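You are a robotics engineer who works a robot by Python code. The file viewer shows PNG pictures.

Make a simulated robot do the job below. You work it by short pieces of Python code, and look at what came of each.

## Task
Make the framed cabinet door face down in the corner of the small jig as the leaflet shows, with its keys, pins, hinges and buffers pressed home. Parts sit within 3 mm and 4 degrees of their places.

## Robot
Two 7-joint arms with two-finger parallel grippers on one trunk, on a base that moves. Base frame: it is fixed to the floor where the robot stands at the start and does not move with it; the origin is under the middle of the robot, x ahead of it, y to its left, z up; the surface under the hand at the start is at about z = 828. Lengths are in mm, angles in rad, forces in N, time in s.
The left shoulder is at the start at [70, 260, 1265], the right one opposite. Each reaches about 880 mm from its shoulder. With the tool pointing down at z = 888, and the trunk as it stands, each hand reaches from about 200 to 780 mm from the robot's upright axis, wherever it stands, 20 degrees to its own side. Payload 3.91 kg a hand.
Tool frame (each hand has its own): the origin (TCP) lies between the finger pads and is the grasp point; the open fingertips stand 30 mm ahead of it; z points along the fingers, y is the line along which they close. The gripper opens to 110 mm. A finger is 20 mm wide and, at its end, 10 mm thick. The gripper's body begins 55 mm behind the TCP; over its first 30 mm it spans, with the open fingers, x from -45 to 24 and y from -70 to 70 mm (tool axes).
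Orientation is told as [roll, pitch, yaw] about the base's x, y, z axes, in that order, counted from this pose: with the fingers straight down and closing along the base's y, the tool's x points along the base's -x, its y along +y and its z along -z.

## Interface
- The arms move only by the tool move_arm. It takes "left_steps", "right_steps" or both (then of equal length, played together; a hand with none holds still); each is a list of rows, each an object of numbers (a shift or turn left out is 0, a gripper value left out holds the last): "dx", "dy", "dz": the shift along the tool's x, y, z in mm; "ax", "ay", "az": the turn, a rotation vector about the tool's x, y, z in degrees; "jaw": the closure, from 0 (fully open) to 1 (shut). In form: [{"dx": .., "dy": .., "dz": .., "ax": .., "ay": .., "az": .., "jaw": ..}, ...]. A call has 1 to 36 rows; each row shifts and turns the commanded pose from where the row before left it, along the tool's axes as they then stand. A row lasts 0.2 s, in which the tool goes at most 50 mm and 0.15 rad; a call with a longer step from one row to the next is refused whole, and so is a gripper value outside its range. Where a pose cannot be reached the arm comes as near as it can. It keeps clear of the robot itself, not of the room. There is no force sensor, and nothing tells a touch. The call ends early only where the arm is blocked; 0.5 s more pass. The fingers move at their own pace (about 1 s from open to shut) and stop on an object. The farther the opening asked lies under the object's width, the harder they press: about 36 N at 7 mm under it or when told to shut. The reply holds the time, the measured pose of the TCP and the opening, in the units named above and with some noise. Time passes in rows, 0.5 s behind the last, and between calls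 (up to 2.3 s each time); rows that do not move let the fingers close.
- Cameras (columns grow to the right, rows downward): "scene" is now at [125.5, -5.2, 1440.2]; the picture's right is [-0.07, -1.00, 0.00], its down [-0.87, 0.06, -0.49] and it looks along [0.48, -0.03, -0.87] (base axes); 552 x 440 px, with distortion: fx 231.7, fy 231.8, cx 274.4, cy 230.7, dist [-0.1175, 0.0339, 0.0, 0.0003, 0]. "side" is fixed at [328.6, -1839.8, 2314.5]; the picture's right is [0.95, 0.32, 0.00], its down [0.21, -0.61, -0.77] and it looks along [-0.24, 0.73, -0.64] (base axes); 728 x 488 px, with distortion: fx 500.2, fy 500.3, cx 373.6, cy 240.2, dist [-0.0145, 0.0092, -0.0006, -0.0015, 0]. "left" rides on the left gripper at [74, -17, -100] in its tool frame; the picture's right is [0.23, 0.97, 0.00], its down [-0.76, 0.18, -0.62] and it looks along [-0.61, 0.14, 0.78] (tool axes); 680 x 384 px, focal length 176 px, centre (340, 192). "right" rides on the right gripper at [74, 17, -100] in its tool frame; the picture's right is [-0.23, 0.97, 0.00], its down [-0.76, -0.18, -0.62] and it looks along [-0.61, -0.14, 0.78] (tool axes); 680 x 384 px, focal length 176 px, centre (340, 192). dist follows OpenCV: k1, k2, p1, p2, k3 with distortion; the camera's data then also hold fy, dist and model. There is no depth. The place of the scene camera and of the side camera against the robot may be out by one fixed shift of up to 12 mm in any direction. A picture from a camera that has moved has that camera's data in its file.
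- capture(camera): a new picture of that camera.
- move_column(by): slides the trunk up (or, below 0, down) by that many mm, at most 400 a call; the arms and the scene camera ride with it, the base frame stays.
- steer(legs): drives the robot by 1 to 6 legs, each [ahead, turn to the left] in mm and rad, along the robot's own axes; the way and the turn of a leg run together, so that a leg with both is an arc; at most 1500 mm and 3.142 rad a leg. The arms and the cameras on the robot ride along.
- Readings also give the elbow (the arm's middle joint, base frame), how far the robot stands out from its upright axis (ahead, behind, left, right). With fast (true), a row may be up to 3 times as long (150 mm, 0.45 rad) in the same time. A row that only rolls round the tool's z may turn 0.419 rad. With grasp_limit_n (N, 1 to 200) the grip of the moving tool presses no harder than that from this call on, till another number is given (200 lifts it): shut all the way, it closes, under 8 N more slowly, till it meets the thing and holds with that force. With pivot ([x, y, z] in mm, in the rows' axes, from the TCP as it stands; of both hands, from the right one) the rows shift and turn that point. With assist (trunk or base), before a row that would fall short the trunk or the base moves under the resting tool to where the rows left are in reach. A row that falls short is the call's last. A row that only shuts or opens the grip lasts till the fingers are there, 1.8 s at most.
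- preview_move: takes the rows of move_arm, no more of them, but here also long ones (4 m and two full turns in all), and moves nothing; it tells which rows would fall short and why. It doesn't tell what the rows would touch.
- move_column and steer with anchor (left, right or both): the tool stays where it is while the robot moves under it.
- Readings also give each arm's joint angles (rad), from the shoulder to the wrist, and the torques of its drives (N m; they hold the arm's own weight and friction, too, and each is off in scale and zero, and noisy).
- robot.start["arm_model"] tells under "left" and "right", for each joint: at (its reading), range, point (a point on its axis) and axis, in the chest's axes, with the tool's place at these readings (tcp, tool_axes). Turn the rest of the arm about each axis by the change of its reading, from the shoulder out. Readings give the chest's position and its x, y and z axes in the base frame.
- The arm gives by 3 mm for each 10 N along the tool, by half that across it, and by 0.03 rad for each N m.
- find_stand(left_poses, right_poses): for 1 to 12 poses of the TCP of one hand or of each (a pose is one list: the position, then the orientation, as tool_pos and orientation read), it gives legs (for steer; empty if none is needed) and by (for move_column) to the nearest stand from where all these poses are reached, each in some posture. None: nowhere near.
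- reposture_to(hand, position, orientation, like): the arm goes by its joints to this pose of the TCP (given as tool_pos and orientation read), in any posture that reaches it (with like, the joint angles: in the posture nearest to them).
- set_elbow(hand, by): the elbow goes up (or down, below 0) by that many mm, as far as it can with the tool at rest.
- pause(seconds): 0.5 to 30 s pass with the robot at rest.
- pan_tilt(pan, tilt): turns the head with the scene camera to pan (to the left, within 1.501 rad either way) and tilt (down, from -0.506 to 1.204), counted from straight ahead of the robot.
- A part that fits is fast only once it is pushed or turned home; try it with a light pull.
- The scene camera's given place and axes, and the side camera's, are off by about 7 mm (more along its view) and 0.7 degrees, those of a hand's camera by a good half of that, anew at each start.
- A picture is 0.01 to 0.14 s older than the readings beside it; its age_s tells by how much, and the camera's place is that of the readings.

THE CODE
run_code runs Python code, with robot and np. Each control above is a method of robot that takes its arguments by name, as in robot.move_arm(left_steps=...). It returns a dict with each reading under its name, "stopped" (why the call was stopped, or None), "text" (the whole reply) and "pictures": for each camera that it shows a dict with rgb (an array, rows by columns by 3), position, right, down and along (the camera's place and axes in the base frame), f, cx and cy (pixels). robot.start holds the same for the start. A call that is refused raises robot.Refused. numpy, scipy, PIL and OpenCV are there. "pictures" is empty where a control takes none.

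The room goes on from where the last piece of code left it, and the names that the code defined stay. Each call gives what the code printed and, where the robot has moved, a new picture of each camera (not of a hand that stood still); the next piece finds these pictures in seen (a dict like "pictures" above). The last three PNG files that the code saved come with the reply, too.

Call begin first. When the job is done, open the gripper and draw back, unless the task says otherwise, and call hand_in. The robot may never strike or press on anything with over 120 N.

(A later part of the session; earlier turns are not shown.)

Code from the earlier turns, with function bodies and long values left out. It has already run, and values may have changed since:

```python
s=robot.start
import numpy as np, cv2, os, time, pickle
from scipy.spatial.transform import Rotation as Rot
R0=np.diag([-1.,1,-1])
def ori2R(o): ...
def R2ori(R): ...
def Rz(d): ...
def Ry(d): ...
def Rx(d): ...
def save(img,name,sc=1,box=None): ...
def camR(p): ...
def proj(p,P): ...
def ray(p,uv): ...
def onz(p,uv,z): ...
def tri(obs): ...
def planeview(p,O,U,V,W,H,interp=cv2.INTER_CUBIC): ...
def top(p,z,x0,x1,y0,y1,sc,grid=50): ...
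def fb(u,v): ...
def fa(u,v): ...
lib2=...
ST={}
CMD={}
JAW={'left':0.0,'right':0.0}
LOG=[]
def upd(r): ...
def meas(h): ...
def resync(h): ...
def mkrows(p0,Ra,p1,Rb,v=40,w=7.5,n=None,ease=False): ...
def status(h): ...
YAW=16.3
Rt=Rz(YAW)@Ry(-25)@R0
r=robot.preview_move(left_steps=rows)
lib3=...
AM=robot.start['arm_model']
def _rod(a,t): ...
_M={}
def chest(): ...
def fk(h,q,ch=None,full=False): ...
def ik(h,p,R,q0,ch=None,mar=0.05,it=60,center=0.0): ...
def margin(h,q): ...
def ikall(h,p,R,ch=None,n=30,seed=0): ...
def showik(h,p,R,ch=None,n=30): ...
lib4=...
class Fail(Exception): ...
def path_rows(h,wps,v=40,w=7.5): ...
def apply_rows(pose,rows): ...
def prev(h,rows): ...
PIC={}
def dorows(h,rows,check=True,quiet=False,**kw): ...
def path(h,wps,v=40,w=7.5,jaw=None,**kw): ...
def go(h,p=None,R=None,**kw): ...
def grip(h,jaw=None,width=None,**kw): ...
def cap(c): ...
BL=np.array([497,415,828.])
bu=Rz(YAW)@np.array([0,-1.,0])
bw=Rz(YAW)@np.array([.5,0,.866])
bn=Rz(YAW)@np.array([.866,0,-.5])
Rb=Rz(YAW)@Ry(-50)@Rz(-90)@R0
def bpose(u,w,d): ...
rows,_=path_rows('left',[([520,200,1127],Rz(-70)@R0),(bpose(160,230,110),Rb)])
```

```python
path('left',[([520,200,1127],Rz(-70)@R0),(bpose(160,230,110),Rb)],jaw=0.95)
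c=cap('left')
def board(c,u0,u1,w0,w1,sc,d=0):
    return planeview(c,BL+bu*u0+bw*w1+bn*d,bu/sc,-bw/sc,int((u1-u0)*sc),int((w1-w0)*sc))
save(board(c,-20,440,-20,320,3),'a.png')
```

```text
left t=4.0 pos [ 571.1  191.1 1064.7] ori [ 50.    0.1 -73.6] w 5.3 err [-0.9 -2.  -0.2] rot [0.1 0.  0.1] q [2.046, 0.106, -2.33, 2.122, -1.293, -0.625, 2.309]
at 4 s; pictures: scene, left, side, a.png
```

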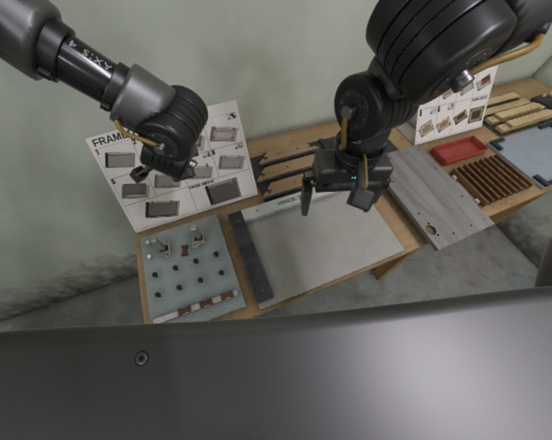

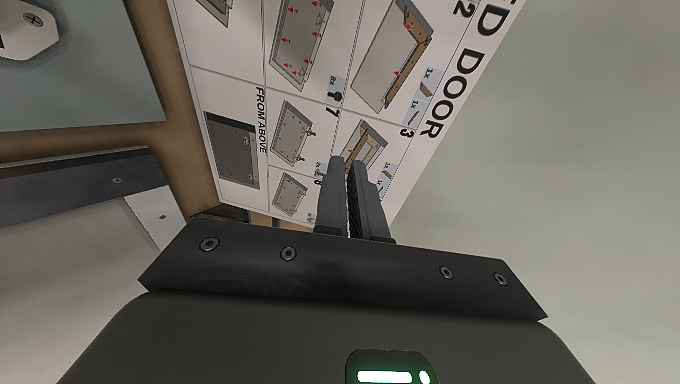

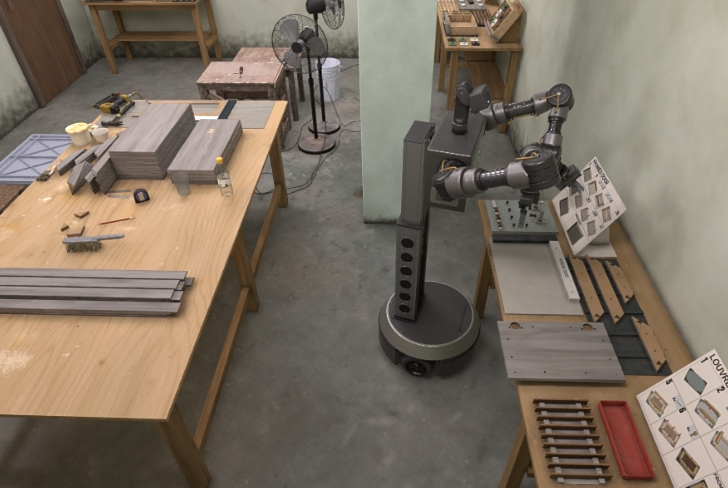

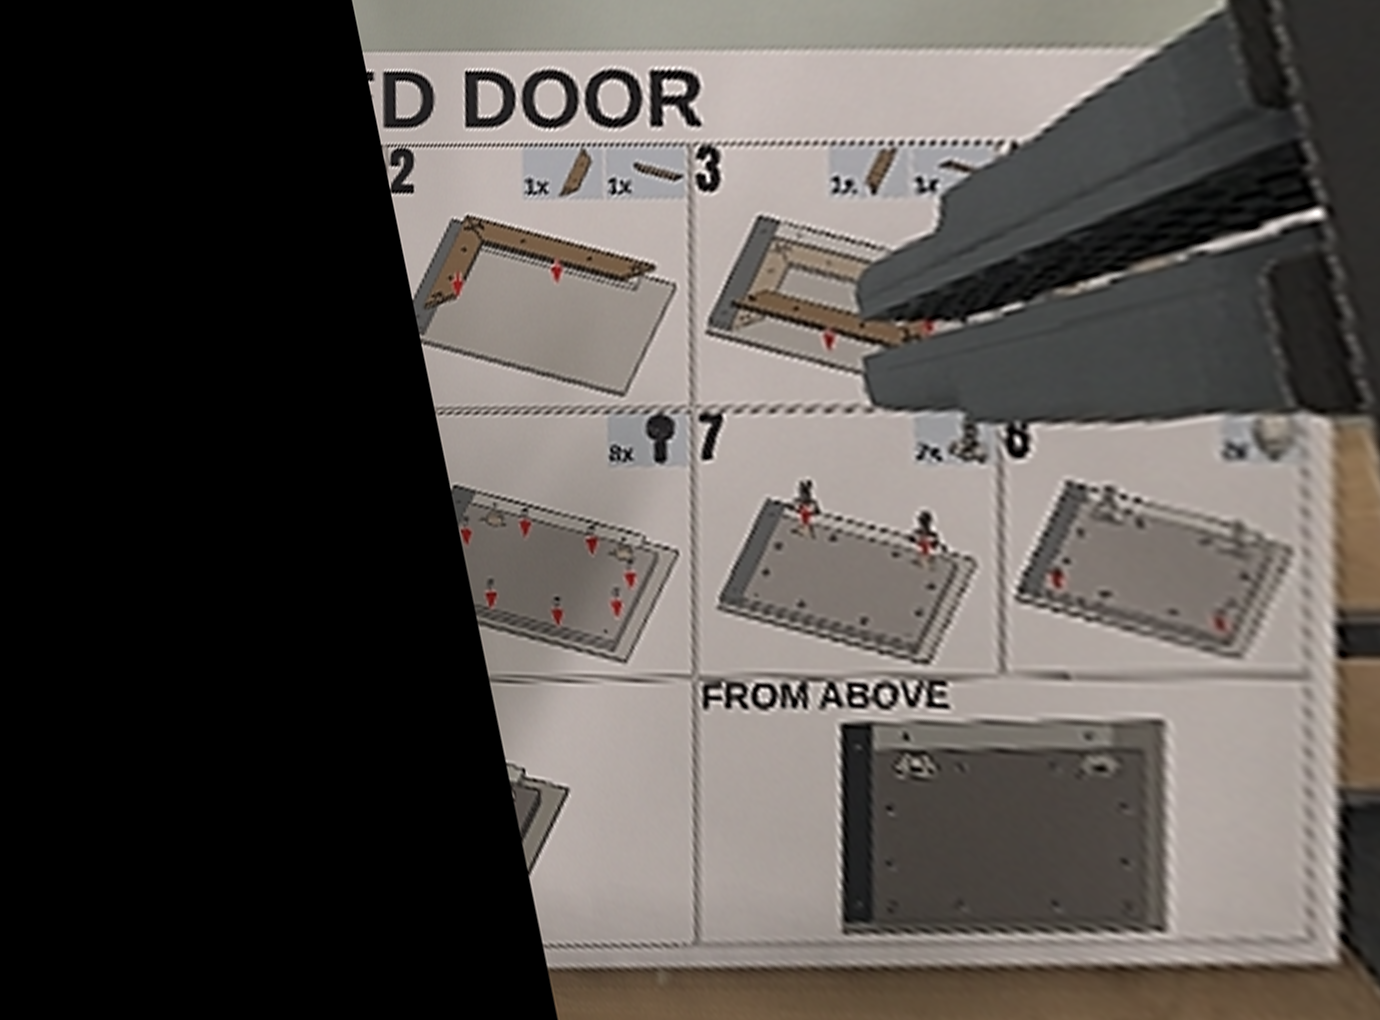

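```python
LF={}
for u in (50,155,260,360):
    go('left',bpose(u-10,220,55),Rb)
    LF[(u,220)]=cap('left')
ims=[board(LF[(u,220)],u-55,u+60,175,280,6) for u in (50,155,260,360)]
save(np.hstack(ims[:2]),'a.png'); save(np.hstack(ims[2:]),'b.png')
```

```text
left t=5.3 pos [ 580.5  321.  1028.2] ori [ 50.    0.2 -73.6] w 5.3 err [ 1.2  0.7 -0.5] rot [0.2 0.1 0.1] q [1.911, 0.599, -2.274, 2.119, -1.161, -0.871, 1.777]
left t=6.5 pos [ 607.8  219.5 1028.3] ori [ 50.1   0.1 -73.5] w 5.3 err [-0.9 -0.  -0.4] rot [ 0.1 -0.1  0.2] q [1.862, 0.288, -2.204, 1.96, -1.304, -0.756, 2.014]
left t=7.8 pos [ 638.1  119.  1030. ] ori [ 50.1   0.2 -73.6] w 5.3 err [-0.1  0.3  1.3] rot [ 0.2 -0.   0.1] q [1.843, 0.017, -2.187, 1.693, -1.285, -0.607, 2.016]
left t=8.9 pos [ 667.5   21.4 1028.4] ori [ 50.1   0.2 -73.6] w 5.3 err [ 1.2 -1.3 -0.3] rot [ 0.2 -0.   0.1] q [1.789, -0.208, -2.147, 1.326, -1.26, -0.489, 1.876]
at 9 s; pictures: scene, left, side, a.png, b.png
```

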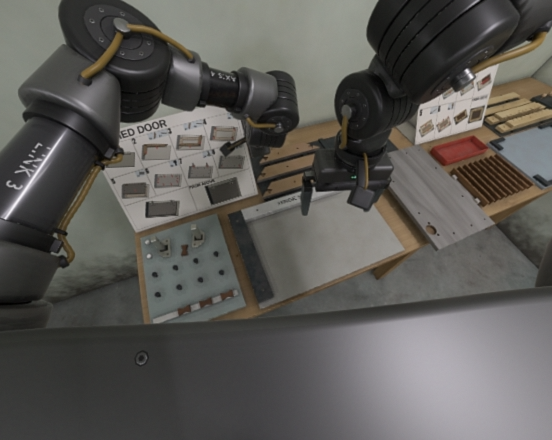

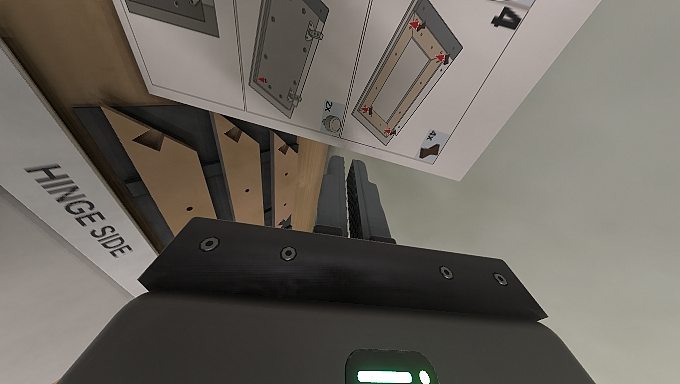

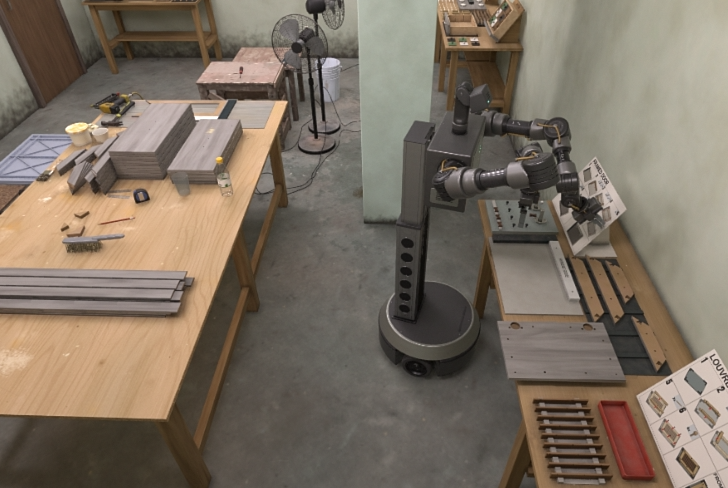

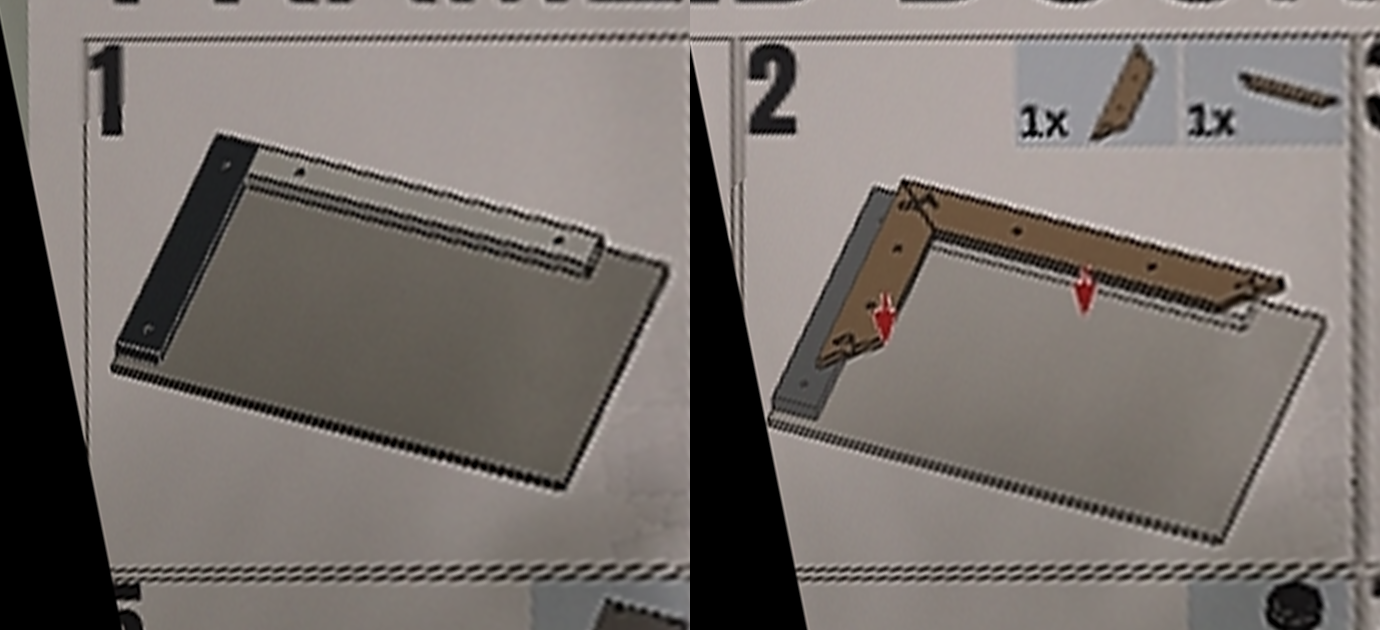

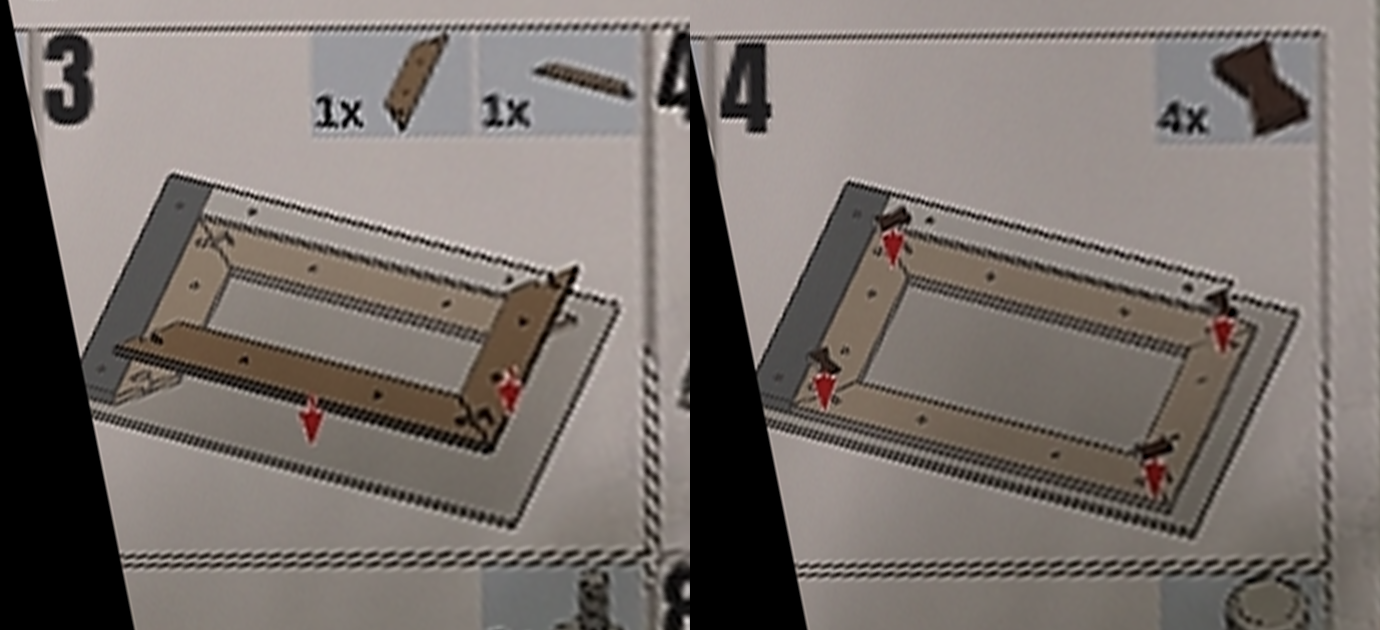

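```python
for u in (360,260,155,50):
    go('left',bpose(u-15,135,55),Rb)
    LF[(u,135)]=cap('left')
ims=[board(LF[(u,135)],u-50,u+65,85,190,6) for u in (50,155,260,360)]
save(np.hstack(ims[:2]),'a.png'); save(np.hstack(ims[2:]),'b.png')
save(np.hstack([board(LF[(50,135)],40,180,0,100,5),board(LF[(260,135)],240,380,0,100,5)]),'c.png')
```

```text
left t=10.0 pos [624.2  15.3 954.7] ori [ 50.    0.1 -73.7] w 5.3 err [ 0.1 -0.3 -0.4] rot [ 0.1  0.  -0. ] q [1.658, -0.258, -2.21, 1.384, -1.3, -0.604, 2.047]
left t=11.5 pos [594.7 112.3 955.8] ori [ 50.    0.1 -73.7] w 5.3 err [-1.3  0.7  0.7] rot [ 0.1  0.  -0. ] q [1.707, -0.059, -2.267, 1.742, -1.349, -0.728, 2.232]
left t=12.6 pos [565.4 213.  955. ] ori [ 50.    0.  -73.7] w 5.3 err [-1.1  0.6 -0.1] rot [ 0. -0. -0.] q [1.742, 0.155, -2.356, 2.005, -1.353, -0.883, 2.302]
left t=14.6 pos [535.7 313.8 956.2] ori [ 50.    0.2 -73.7] w 5.3 err [-1.4  0.6  1.1] rot [ 0.2  0.  -0. ] q [1.765, 0.483, -2.4, 2.173, -1.239, -1.065, 2.072]
at 15 s; pictures: scene, left, side, a.png, b.png, c.png
```

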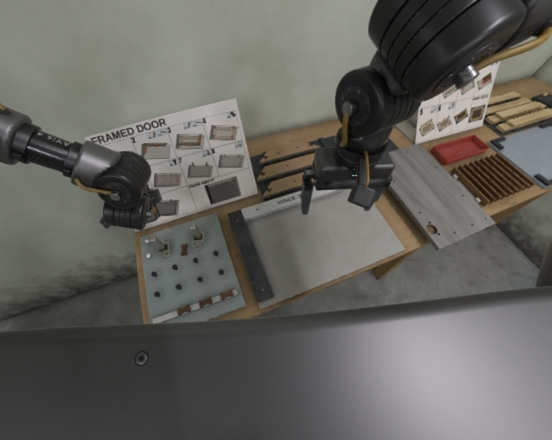

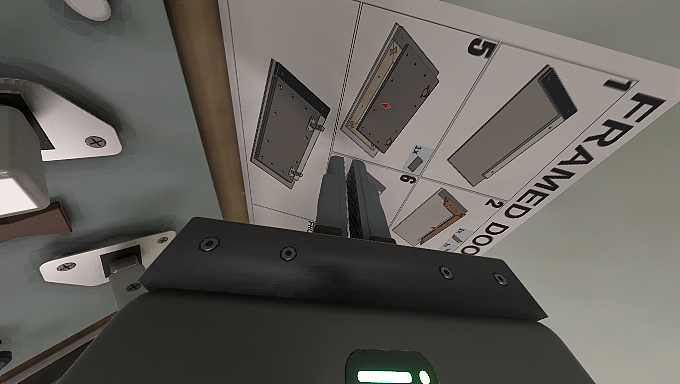

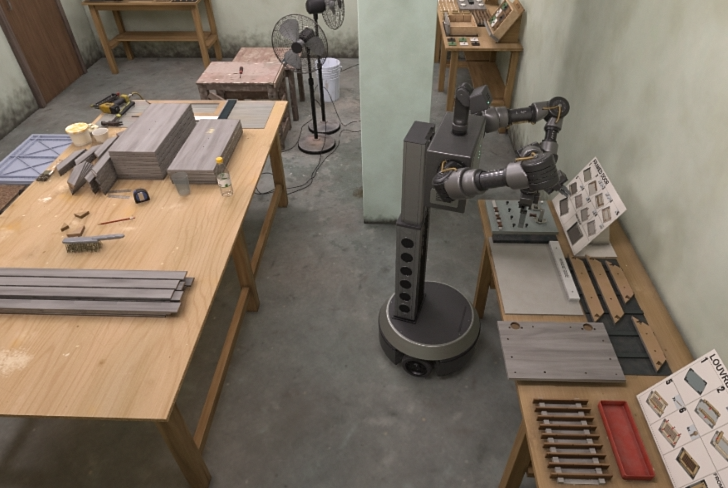

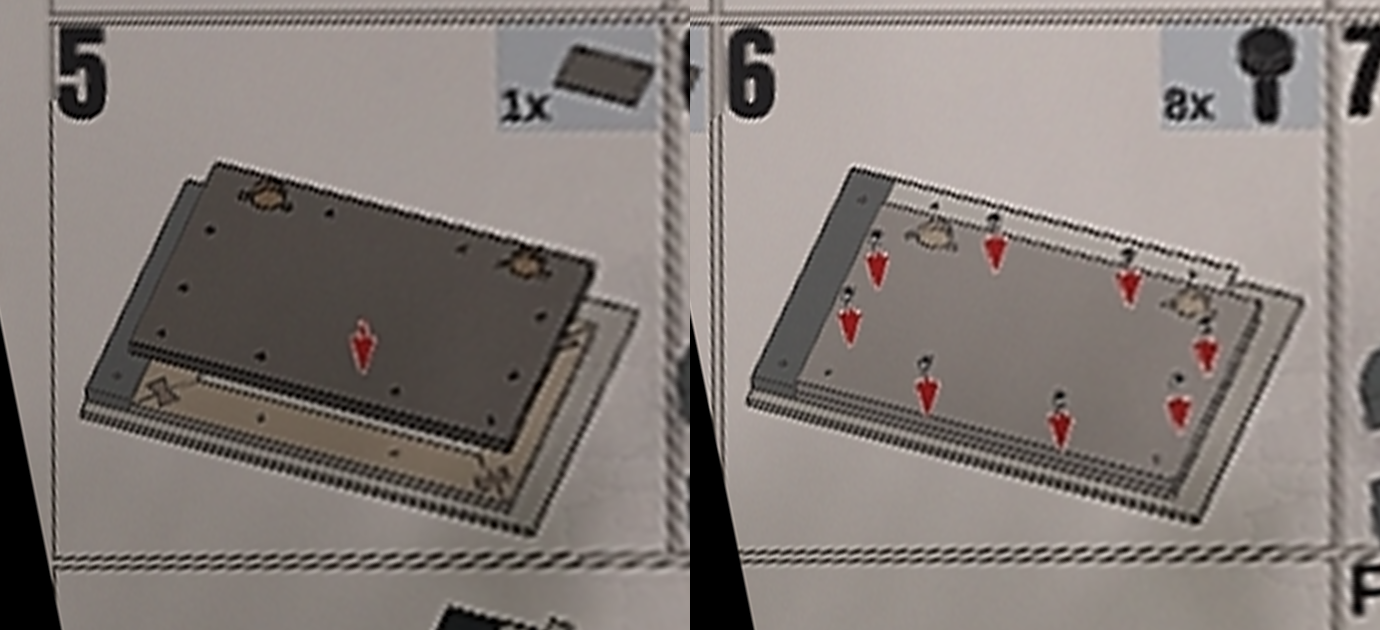

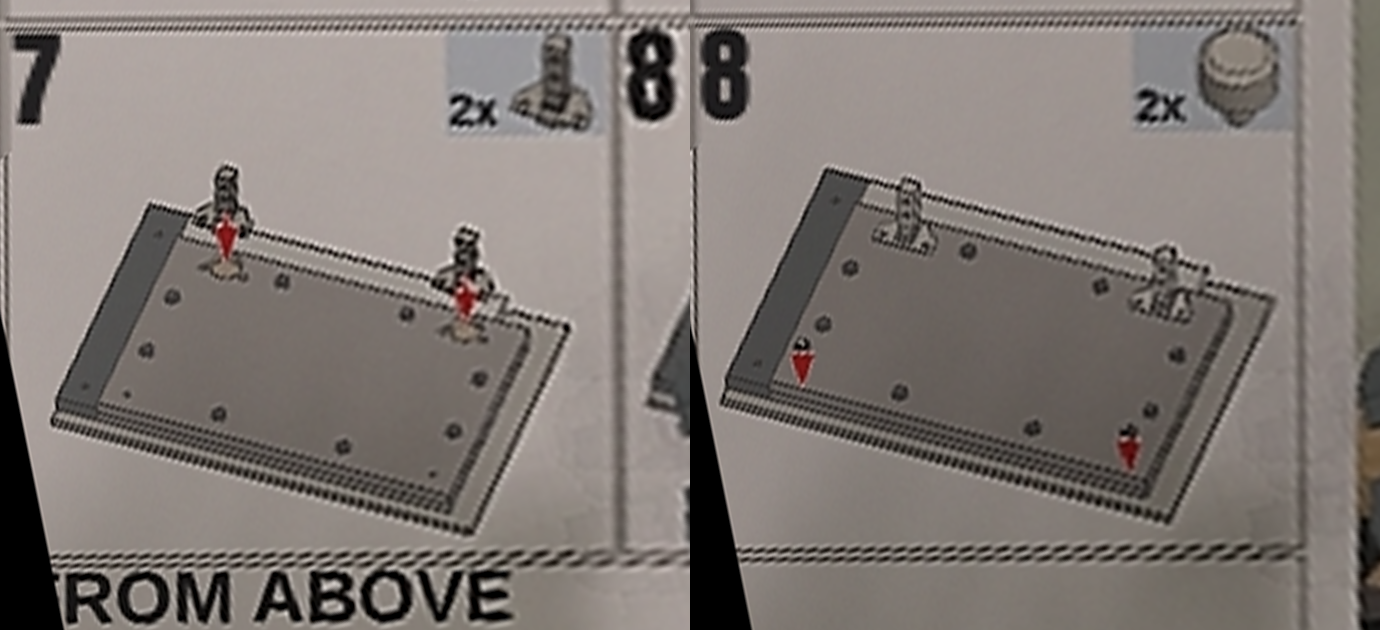

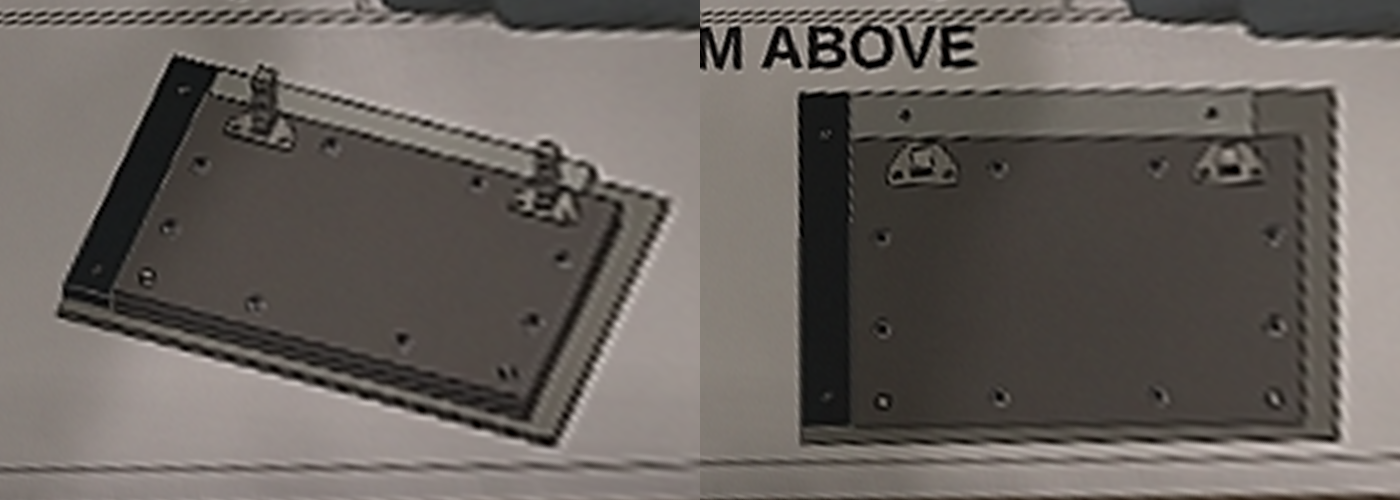

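```python
TY=Rz(YAW)
def T(a,b,z): return TY@np.array([a,b,z],float)
def toT(p): return np.asarray(p)@TY
def D(yaw): return Rz(YAW+yaw)@R0
path('left',[(CMD['left'][0]+[-40,-10,60],None),(T(420,60,1020),D(-90))],jaw=0)
X=[];O=[];Q=[];CP=[]
for i in range(12):
    c=cap('left'); X.append(ST['left_tool_pos']);O.append(ST['left_orientation']);Q.append(ST['left_joint angles']); CP.append(c['position'])
    print(ST['clock'],X[-1],O[-1],Q[-1],ST['chest position'],ST['robot x, y, heading'],c['position'],c['along'])
print(np.std(X,0),np.std(O,0),np.mean(X,0)-CMD['left'][0])
```

```text
left t=17.5 pos [ 385.4  174.4 1020.2] ori [ -0.1   0.2 -73.5] w 110.0 err [-0.9 -1.1  0.2] rot [0.1 0.2 0.2] q [2.016, 0.387, -2.103, 2.344, -1.04, 0.066, 2.15]
17.5 [385.4, 174.4, 1020.2] [-0.002, 0.003, -1.282] [2.016, 0.387, -2.103, 2.344, -1.04, 0.066, 2.15] [0.4, 0.5, 1262.2] [-2.8, -3.5, -0.004] [ 349.5  239.2 1120.8] [ 0.306 -0.54  -0.784]
17.5 [385.4, 174.4, 1020.2] [-0.002, 0.003, -1.282] [2.016, 0.387, -2.103, 2.344, -1.04, 0.066, 2.15] [0.4, 0.5, 1262.2] [-2.8, -3.5, -0.004] [ 349.5  239.2 1120.8] [ 0.306 -0.54  -0.784]
17.5 [385.4, 174.4, 1020.2] [-0.002, 0.003, -1.282] [2.016, 0.387, -2.103, 2.344, -1.04, 0.066, 2.15] [0.4, 0.5, 1262.2] [-2.8, -3.5, -0.004] [ 349.5  239.2 1120.8] [ 0.306 -0.54  -0.784]
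17.5 [385.4, 174.4, 1020.2] [-0.002, 0.003, -1.282] [2.016, 0.387, -2.103, 2.344, -1.04, 0.066, 2.15] [0.4, 0.5, 1262.2] [-2.8, -3.5, -0.004] [ 349.5  239.2 1120.8] [ 0.306 -0.54  -0.784]
17.5 [385.4, 174.4, 1020.2] [-0.002, 0.003, -1.282] [2.016, 0.387, -2.103, 2.344, -1.04, 0.066, 2.15] [0.4, 0.5, 1262.2] [-2.8, -3.5, -0.004] [ 349.5  239.2 1120.8] [ 0.306 -0.54  -0.784]
17.5 [385.4, 174.4, 1020.2] [-0.002, 0.003, -1.282] [2.016, 0.387, -2.103, 2.344, -1.04, 0.066, 2.15] [0.4, 0.5, 1262.2] [-2.8, -3.5, -0.004] [ 349.5  239.2 1120.8] [ 0.306 -0.54  -0.784]
17.5 [385.4, 174.4, 1020.2] [-0.002, 0.003, -1.282] [2.016, 0.387, -2.103, 2.344, -1.04, 0.066, 2.15] [0.4, 0.5, 1262.2] [-2.8, -3.5, -0.004] [ 349.5  239.2 1120.8] [ 0.306 -0.54  -0.784]
17.5 [385.4, 174.4, 1020.2] [-0.002, 0.003, -1.282] [2.016, 0.387, -2.103, 2.344, -1.04, 0.066, 2.15] [0.4, 0.5, 1262.2] [-2.8, -3.5, -0.004] [ 349.5  239.2 1120.8] [ 0.306 -0.54  -0.784]
17.5 [385.4, 174.4, 1020.2] [-0.002, 0.003, -1.282] [2.016, 0.387, -2.103, 2.344, -1.04, 0.066, 2.15] [0.4, 0.5, 1262.2] [-2.8, -3.5, -0.004] [ 349.5  239.2 1120.8] [ 0.306 -0.54  -0.784]
17.5 [385.4, 174.4, 1020.2] [-0.002, 0.003, -1.282] [2.016, 0.387, -2.103, 2.344, -1.04, 0.066, 2.15] [0.4, 0.5, 1262.2] [-2.8, -3.5, -0.004] [ 349.5  239.2 1120.8] [ 0.306 -0.54  -0.784]
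17.5 [385.4, 174.4, 1020.2] [-0.002, 0.003, -1.282] [2.016, 0.387, -2.103, 2.344, -1.04, 0.066, 2.15] [0.4, 0.5, 1262.2] [-2.8, -3.5, -0.004] [ 349.5  239.2 1120.8] [ 0.306 -0.54  -0.784]
17.5 [385.4, 174.4, 1020.2] [-0.002, 0.003, -1.282] [2.016, 0.387, -2.103, 2.344, -1.04, 0.066, 2.15] [0.4, 0.5, 1262.2] [-2.8, -3.5, -0.004] [ 349.5  239.2 1120.8] [ 0.306 -0.54  -0.784]
[0. 0. 0.] [0. 0. 0.] [-0.878 -1.068  0.2  ]
at 18 s; pictures: scene, left, side
```

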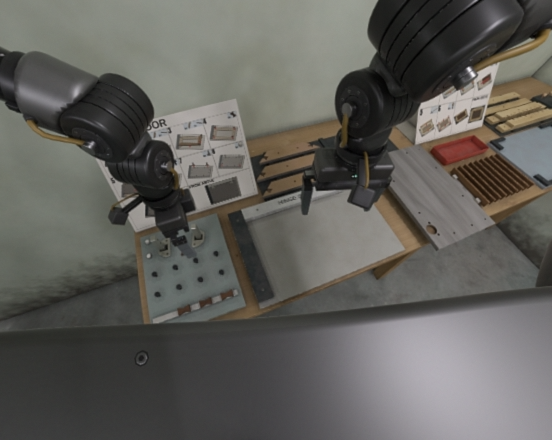

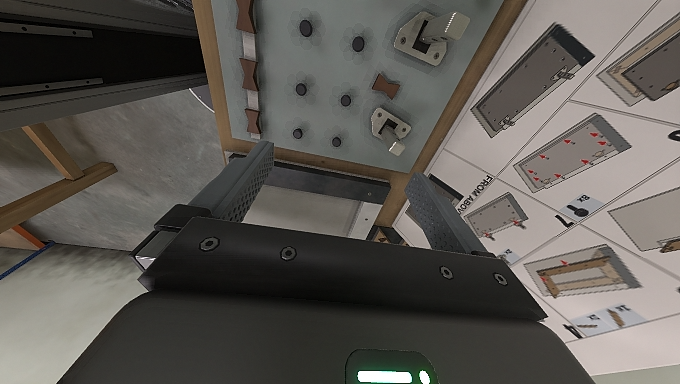

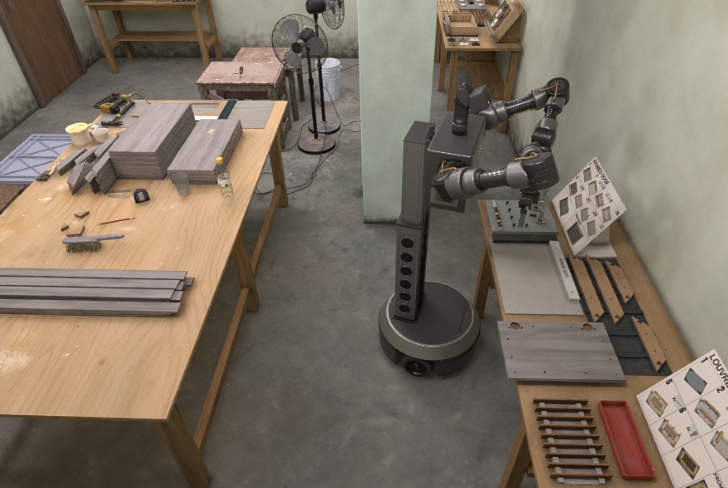

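```python
X=[];O=[];Q=[];CP=[];CS=[]
for i in range(14):
    upd(robot.pause(seconds=0.5))
    c=cap('left'); X.append(ST['left_tool_pos']);O.append(ST['left_orientation']);Q.append(ST['left_joint angles']); CS.append(c)
    p,R=meas('left')
    print(ST['clock'],X[-1],O[-1],Q[-1],ST['chest position'],ST['robot x, y, heading'],c['position'],c['along'],np.round(R.T@(c['position']-p),1),ST['left_joint torques'])
print(np.std(X,0),np.std(O,0),np.mean(X,0)-CMD['left'][0])
print(np.std([c['position'] for c in CS],0),np.std([c['along'] for c in CS],0))
print(np.std([c['rgb'].astype(float) for c in CS],0).mean())
```

```text
18.0 [385.5, 174.3, 1020.2] [-0.002, 0.003, -1.282] [2.016, 0.387, -2.103, 2.344, -1.04, 0.066, 2.15] [0.4, 0.4, 1262.2] [-2.8, -3.5, -0.004] [ 349.6  239.1 1120.9] [ 0.306 -0.54  -0.784] [  72.6  -16.2 -100.5] [16.6, -2.54, 7.31, -1.39, 0.01, -0.01, 0.22]
18.5 [385.4, 174.2, 1020.2] [-0.002, 0.003, -1.282] [2.016, 0.387, -2.103, 2.344, -1.04, 0.066, 2.15] [0.4, 0.3, 1262.2] [-2.8, -3.5, -0.004] [ 349.5  239.1 1120.9] [ 0.306 -0.54  -0.784] [  72.7  -16.1 -100.5] [16.54, -2.54, 6.96, -1.04, 0.04, 0.05, 0.33]
19.0 [385.5, 174.2, 1020.2] [-0.002, 0.003, -1.282] [2.016, 0.387, -2.103, 2.344, -1.04, 0.066, 2.15] [0.4, 0.3, 1262.2] [-2.8, -3.5, -0.004] [ 349.5  239.  1120.9] [ 0.306 -0.54  -0.784] [  72.7  -16.3 -100.5] [16.9, -2.75, 7.02, -1.32, 0.08, -0.01, 0.23]
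19.6 [385.5, 174.2, 1020.2] [-0.002, 0.003, -1.282] [2.016, 0.387, -2.103, 2.344, -1.04, 0.066, 2.15] [0.4, 0.3, 1262.2] [-2.8, -3.5, -0.004] [ 349.5  239.  1120.9] [ 0.306 -0.54  -0.784] [  72.7  -16.3 -100.5] [16.29, -2.63, 6.62, -1.48, 0.05, 0.05, 0.29]
20.1 [385.4, 174.2, 1020.2] [-0.002, 0.003, -1.282] [2.016, 0.387, -2.103, 2.344, -1.04, 0.066, 2.15] [0.4, 0.3, 1262.2] [-2.8, -3.5, -0.004] [ 349.5  239.  1120.9] [ 0.306 -0.54  -0.784] [  72.6  -16.2 -100.5] [16.42, -2.56, 7.14, -1.57, -0.01, 0.0, 0.25]
20.6 [385.4, 174.2, 1020.2] [-0.002, 0.003, -1.282] [2.016, 0.387, -2.103, 2.344, -1.04, 0.066, 2.15] [0.4, 0.3, 1262.2] [-2.8, -3.5, -0.004] [ 349.5  239.  1120.9] [ 0.306 -0.54  -0.784] [  72.6  -16.2 -100.5] [16.2, -2.18, 6.87, -1.45, 0.03, -0.01, 0.18]
21.1 [385.4, 174.2, 1020.2] [-0.002, 0.003, -1.282] [2.016, 0.387, -2.103, 2.344, -1.04, 0.066, 2.15] [0.4, 0.3, 1262.2] [-2.8, -3.5, -0.004] [ 349.5  239.  1120.9] [ 0.306 -0.54  -0.784] [  72.6  -16.2 -100.5] [16.47, -2.62, 6.85, -1.44, -0.04, 0.06, 0.21]
21.6 [385.4, 174.2, 1020.2] [-0.002, 0.003, -1.282] [2.016, 0.387, -2.103, 2.344, -1.04, 0.066, 2.15] [0.4, 0.3, 1262.2] [-2.8, -3.5, -0.004] [ 349.5  239.  1120.9] [ 0.306 -0.54  -0.784] [  72.6  -16.2 -100.5] [16.49, -2.5, 6.35, -1.34, 0.01, -0.01, 0.22]
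22.1 [385.5, 174.2, 1020.2] [-0.002, 0.003, -1.282] [2.016, 0.387, -2.103, 2.344, -1.04, 0.066, 2.15] [0.4, 0.3, 1262.2] [-2.8, -3.5, -0.004] [ 349.5  239.  1120.9] [ 0.306 -0.54  -0.784] [  72.7  -16.3 -100.5] [16.69, -2.72, 6.92, -1.04, -0.07, -0.04, 0.27]
22.6 [385.5, 174.2, 1020.2] [-0.002, 0.003, -1.282] [2.016, 0.387, -2.103, 2.344, -1.04, 0.066, 2.15] [0.4, 0.3, 1262.2] [-2.8, -3.5, -0.004] [ 349.5  239.  1120.9] [ 0.306 -0.54  -0.784] [  72.7  -16.3 -100.5] [16.1, -2.56, 6.99, -1.46, -0.02, 0.03, 0.27]
23.1 [385.5, 174.2, 1020.2] [-0.002, 0.003, -1.282] [2.016, 0.387, -2.103, 2.344, -1.04, 0.066, 2.15] [0.4, 0.3, 1262.2] [-2.8, -3.5, -0.004] [ 349.5  239.  1120.9] [ 0.306 -0.54  -0.784] [  72.7  -16.3 -100.5] [16.51, -2.81, 6.95, -1.08, 0.01, 0.04, 0.21]
23.6 [385.4, 174.2, 1020.2] [-0.002, 0.003, -1.282] [2.016, 0.387, -2.103, 2.344, -1.04, 0.066, 2.15] [0.4, 0.3, 1262.2] [-2.8, -3.5, -0.004] [ 349.5  239.  1120.9] [ 0.306 -0.54  -0.784] [  72.6  -16.2 -100.5] [16.65, -2.56, 6.98, -1.17, -0.05, 0.07, 0.28]
24.1 [385.4, 174.2, 1020.2] [-0.002, 0.003, -1.282] [2.016, 0.387, -2.103, 2.344, -1.04, 0.066, 2.15] [0.4, 0.3, 1262.2] [-2.8, -3.5, -0.004] [ 349.5  239.  1120.9] [ 0.306 -0.54  -0.784] [  72.6  -16.2 -100.5] [16.56, -2.74, 7.25, -1.38, -0.02, 0.04, 0.24]
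24.6 [385.5, 174.2, 1020.2] [-0.002, 0.003, -1.282] [2.016, 0.387, -2.103, 2.344, -1.04, 0.066, 2.15] [0.4, 0.3, 1262.2] [-2.8, -3.5, -0.004] [ 349.5  239.  1120.9] [ 0.306 -0.54  -0.784] [  72.7  -16.3 -100.5] [16.19, -2.52, 6.78, -1.72, -0.12, 0.04, 0.22]
[0.05  0.026 0.   ] [0. 0. 0.] [-0.828 -1.261  0.2  ]
[0.026 0.035 0.   ] [0. 0. 0.]
3.9325402179101987
at 25 s; pictures: scene, side
```

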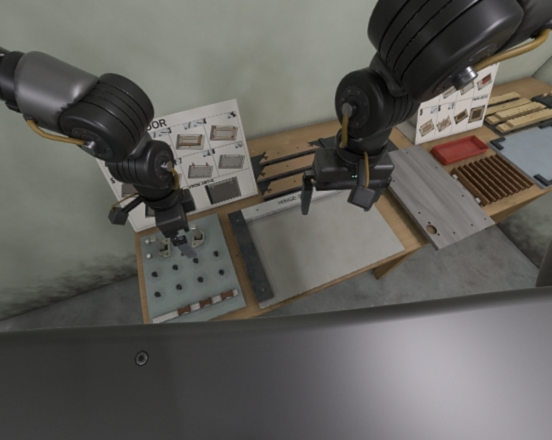

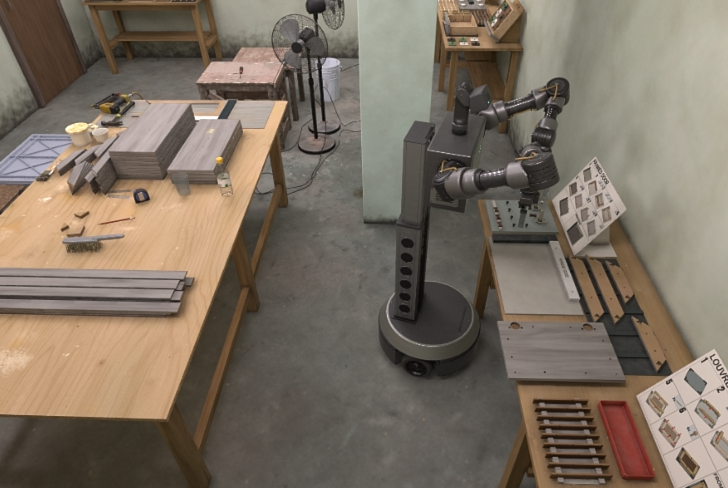

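```python
for k,c in list(LF.items())+[('now',CS[-1])]:
    pc,Rc=c['cmd']; pm,Rm=c['tool']
    print(k,'cam in cmd',np.round(Rc.T@(c['position']-pc),1),'cam in meas',np.round(Rm.T@(c['position']-pm),1), np.round(Rot.from_matrix(Rc.T@camR(c).T).as_rotvec(degrees=True),2),np.round(Rot.from_matrix(Rm.T@camR(c).T).as_rotvec(degrees=True),2))
c=CS[-1]; print(repr(c['along'].tolist()),c['position'].tolist(),c['f'])
```

```text
(50, 220) cam in cmd [ 72.2 -16.6 -98.4] cam in meas [ 72.2 -17.3 -99.5] [-32.37 -25.67  73.86] [-32.55 -25.8   73.78]
(155, 220) cam in cmd [  72.   -18.3 -101.4] cam in meas [  72.1  -17.1 -100.8] [-32.38 -25.58  73.84] [-32.43 -25.8   73.85]
(260, 220) cam in cmd [  69.9  -15.5 -101.2] cam in meas [  70.1  -16.4 -100.1] [-32.46 -25.57  73.9 ] [-32.58 -25.79  73.73]
(360, 220) cam in cmd [  72.   -17.6 -101.3] cam in meas [  74.1  -17.9 -101.8] [-32.26 -25.64  73.83] [-32.38 -25.87  73.67]
(360, 135) cam in cmd [  72.8  -17.1 -100.9] cam in meas [  73.2  -17.  -101.1] [-32.48 -25.58  73.89] [-32.51 -25.59  73.77]
(260, 135) cam in cmd [  72.   -18.4 -101.3] cam in meas [  71.   -18.4 -100. ] [-32.45 -25.57  73.89] [-32.48 -25.58  73.77]
(155, 135) cam in cmd [  72.7  -17.2 -100.5] cam in meas [ 71.7 -16.6 -99.9] [-32.52 -25.65  73.8 ] [-32.49 -25.63  73.77]
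(50, 135) cam in cmd [  72.5  -16.5 -103.2] cam in meas [  71.6  -16.7 -101.5] [-32.39 -25.63  73.97] [-32.45 -25.66  73.79]
now cam in cmd [  71.3  -17.5 -100.9] cam in meas [  72.7  -16.3 -100.5] [-32.35 -25.65  73.57] [-32.53 -25.81  73.8 ]
[0.3064, -0.5399, -0.784] [349.5, 239.0, 1120.9] 175.8
at 25 s; pictures: none, as the robot has not moved
```

```python
SR=[];SL=[]
def shot(h,p,R,lst,**kw):
    try:
        go(h,p,R,**kw)
    except Fail as e:
        print('FAIL',e); return None
    c=cap(h); c['hand']=h; lst.append(c); return c
def topT(p,z,a0,a1,b0,b1,sc,grid=50):
    W=int((b1-b0)*sc);H=int((a1-a0)*sc)
    im=planeview(p,T(a1,b1,z),T(0,-1/sc,0),T(-1/sc,0,0),W,H).copy()
    if grid:
        for x in range(int(np.ceil(a0/grid))*grid,int(a1)+1,grid):
            v=int(round((a1-x)*sc)); cv2.line(im,(0,v),(12,v),(255,255,0),1); cv2.putText(im,str(x),(14,v+4),0,0.4,(255,255,0),1)
        for y in range(int(np.ceil(b0/grid))*grid,int(b1)+1,grid):
            u=int(round((b1-y)*sc)); cv2.line(im,(u,0),(u,12),(255,255,0),1); cv2.putText(im,str(y),(u-12,24),0,0.4,(255,255,0),1)
    return im
shot('right',T(400,-400,1080),D(-45),SR)
shot('right',T(400,-600,1050),D(-90),SR)
shot('right',T(520,-650,1050),D(-45),SR)
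for i,c in enumerate(SR): save(c['rgb'],'abc'[i]+'.png',2)
```

```text
right t=26.3 pos [ 495.7 -271.8 1079.9] ori [  0.3   0.1 -28.5] w 110.2 err [-0.5 -0.1 -0.1] rot [ 0.3 -0.1  0.2] q [2.08, 0.632, -2.073, 1.95, -1.244, 0.309, -2.95]
right t=28.0 pos [ 551.8 -463.4 1049.5] ori [  0.1   0.1 -73.7] w 110.2 err [-0.5  0.2 -0.5] rot [ 0.1 -0.1  0. ] q [2.021, 0.836, -2.217, 1.463, -1.3, 0.328, -2.85]
FAIL right hand would fall short: row 2, 3, 4, 5, 6 (row 2: joint 3, 7 at its end (1 is at the shoulder); short by 9.0 mm and 0.052 rad; another posture of the arm reaches the last pose; with assist the robot looks for a place from which the rows are in reach)
at 28 s; pictures: scene, right, side, a.png, b.png
```

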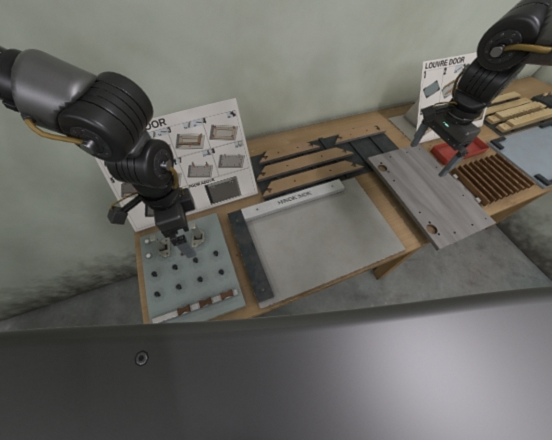

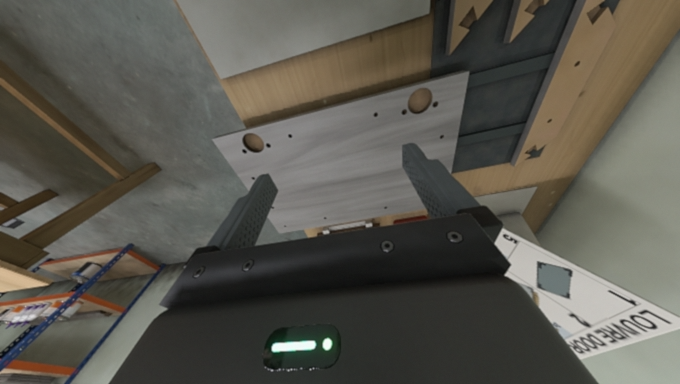

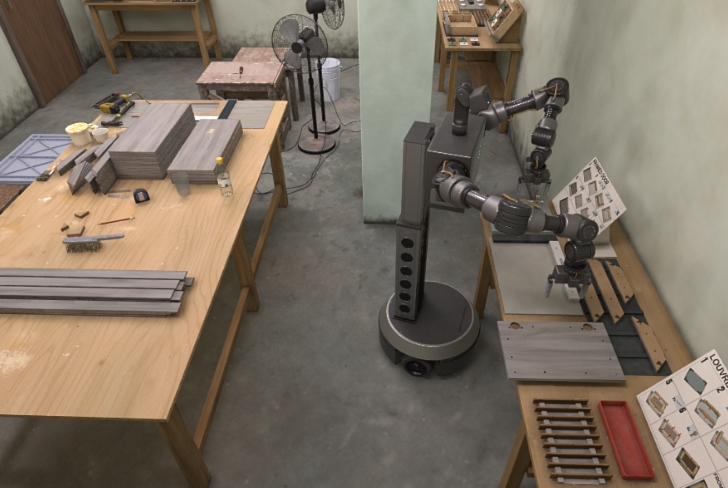

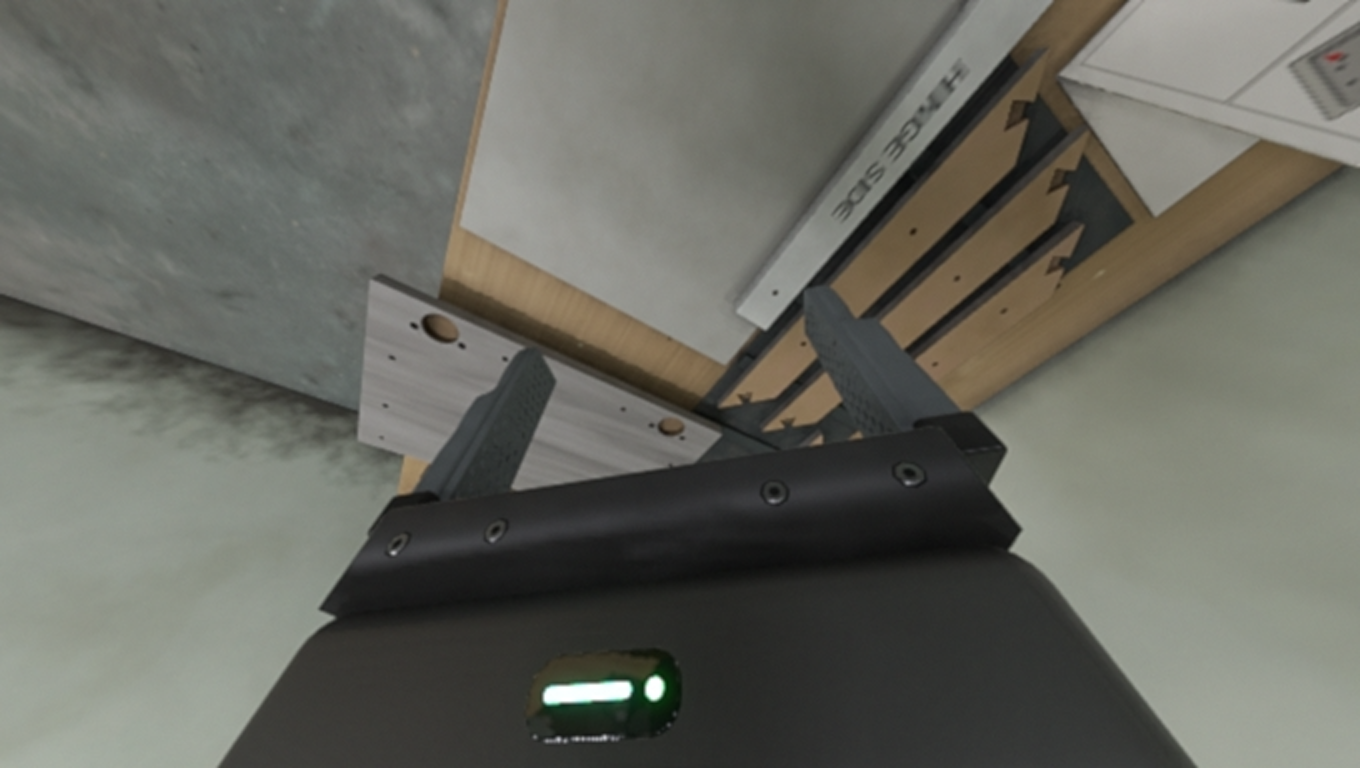

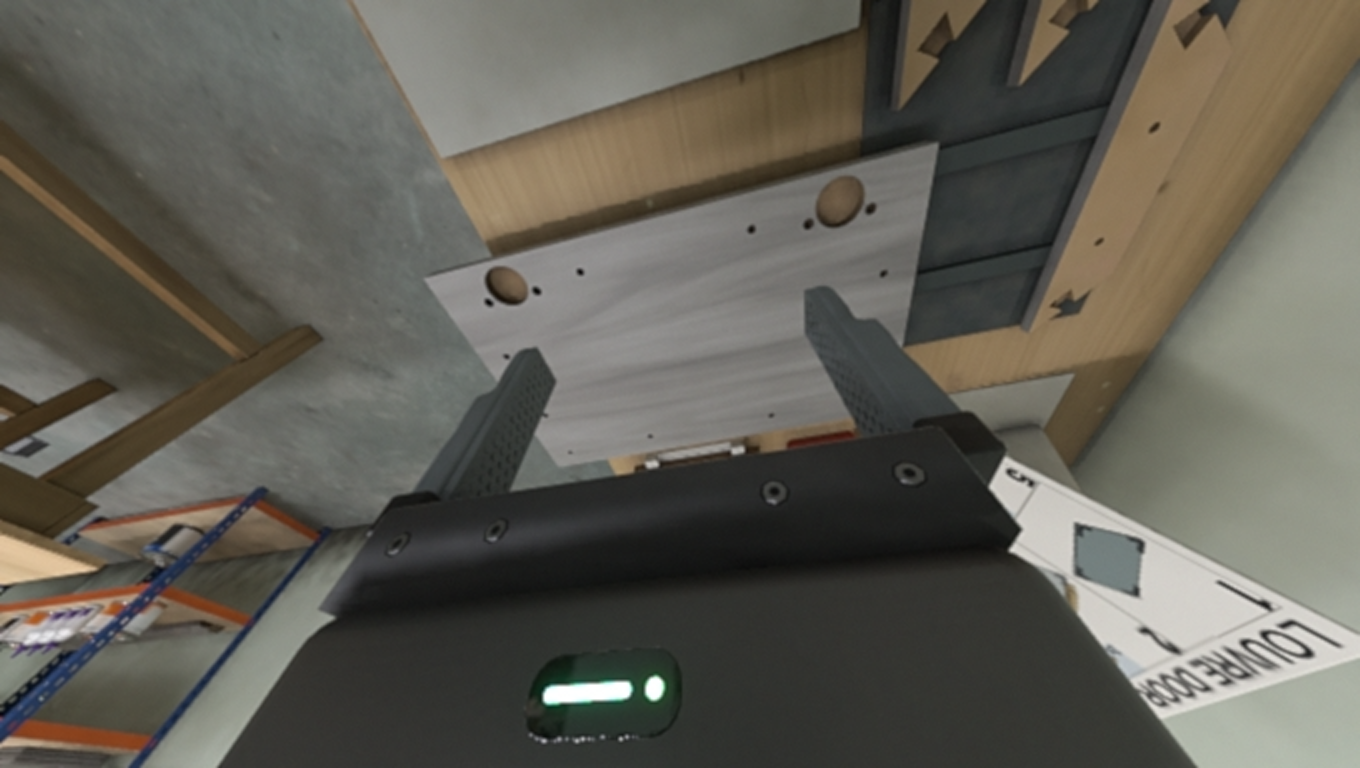

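```python
sc_=cap('scene')
save(topT(sc_,828,100,950,-1000,350,1.1),'a.png')
save(topT(SR[1],860,100,950,-1000,350,1.1),'b.png')
print(toT(CMD['right'][0]))
for yaw in(-90,-180,90,0):
    print(yaw); showik('right',T(60,-600,800),D(yaw),n=12)
```

```text
[ 400. -600. 1050.]
-90
-180
[ 0.74  1.58 -1.62  1.97 -0.73 -0.29 -1.6 ] m 0.55 elbow [  87. -639. 1239.]
[ 0.3   1.58 -1.19  1.97 -0.72 -0.29 -1.6 ] m 0.55 elbow [  88. -639. 1240.]
[-0.8   1.33  0.21  1.94 -1.06 -0.36 -1.7 ] m 0.36 elbow [  32. -629. 1180.]
[ 1.45  0.48  2.31  1.95  0.96 -0.34 -1.08] m 0.26 elbow [ 390. -454. 1198.]
[ 2.89  1.55  2.49  1.97 -0.71 -0.29 -1.6 ] m 0.07 elbow [  91. -639. 1242.]
90
[ 0.92  1.58 -1.79  1.97 -0.73 -0.29 -0.03] m 0.55 elbow [  86. -639. 1239.]
[-0.79  1.33  0.21  1.94 -1.06 -0.37 -0.13] m 0.36 elbow [  32. -629. 1179.]
[ 1.39  0.43  2.25  1.94  1.06 -0.37  0.52] m 0.32 elbow [ 394. -440. 1179.]
0
[ 0.56  1.58 -1.45  1.97 -0.73 -0.29  1.54] m 0.55 elbow [  87. -639. 1240.]
[-0.8   1.34  0.21  1.94 -1.05 -0.36  1.44] m 0.35 elbow [  33. -630. 1181.]
[ 1.38  0.43  2.24  1.94  1.07 -0.37  2.09] m 0.33 elbow [ 395. -439. 1177.]
[ 2.9   1.55  2.49  1.97 -0.71 -0.29  1.54] m 0.07 elbow [  91. -639. 1242.]
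at 28 s; pictures: a.png, b.png
```

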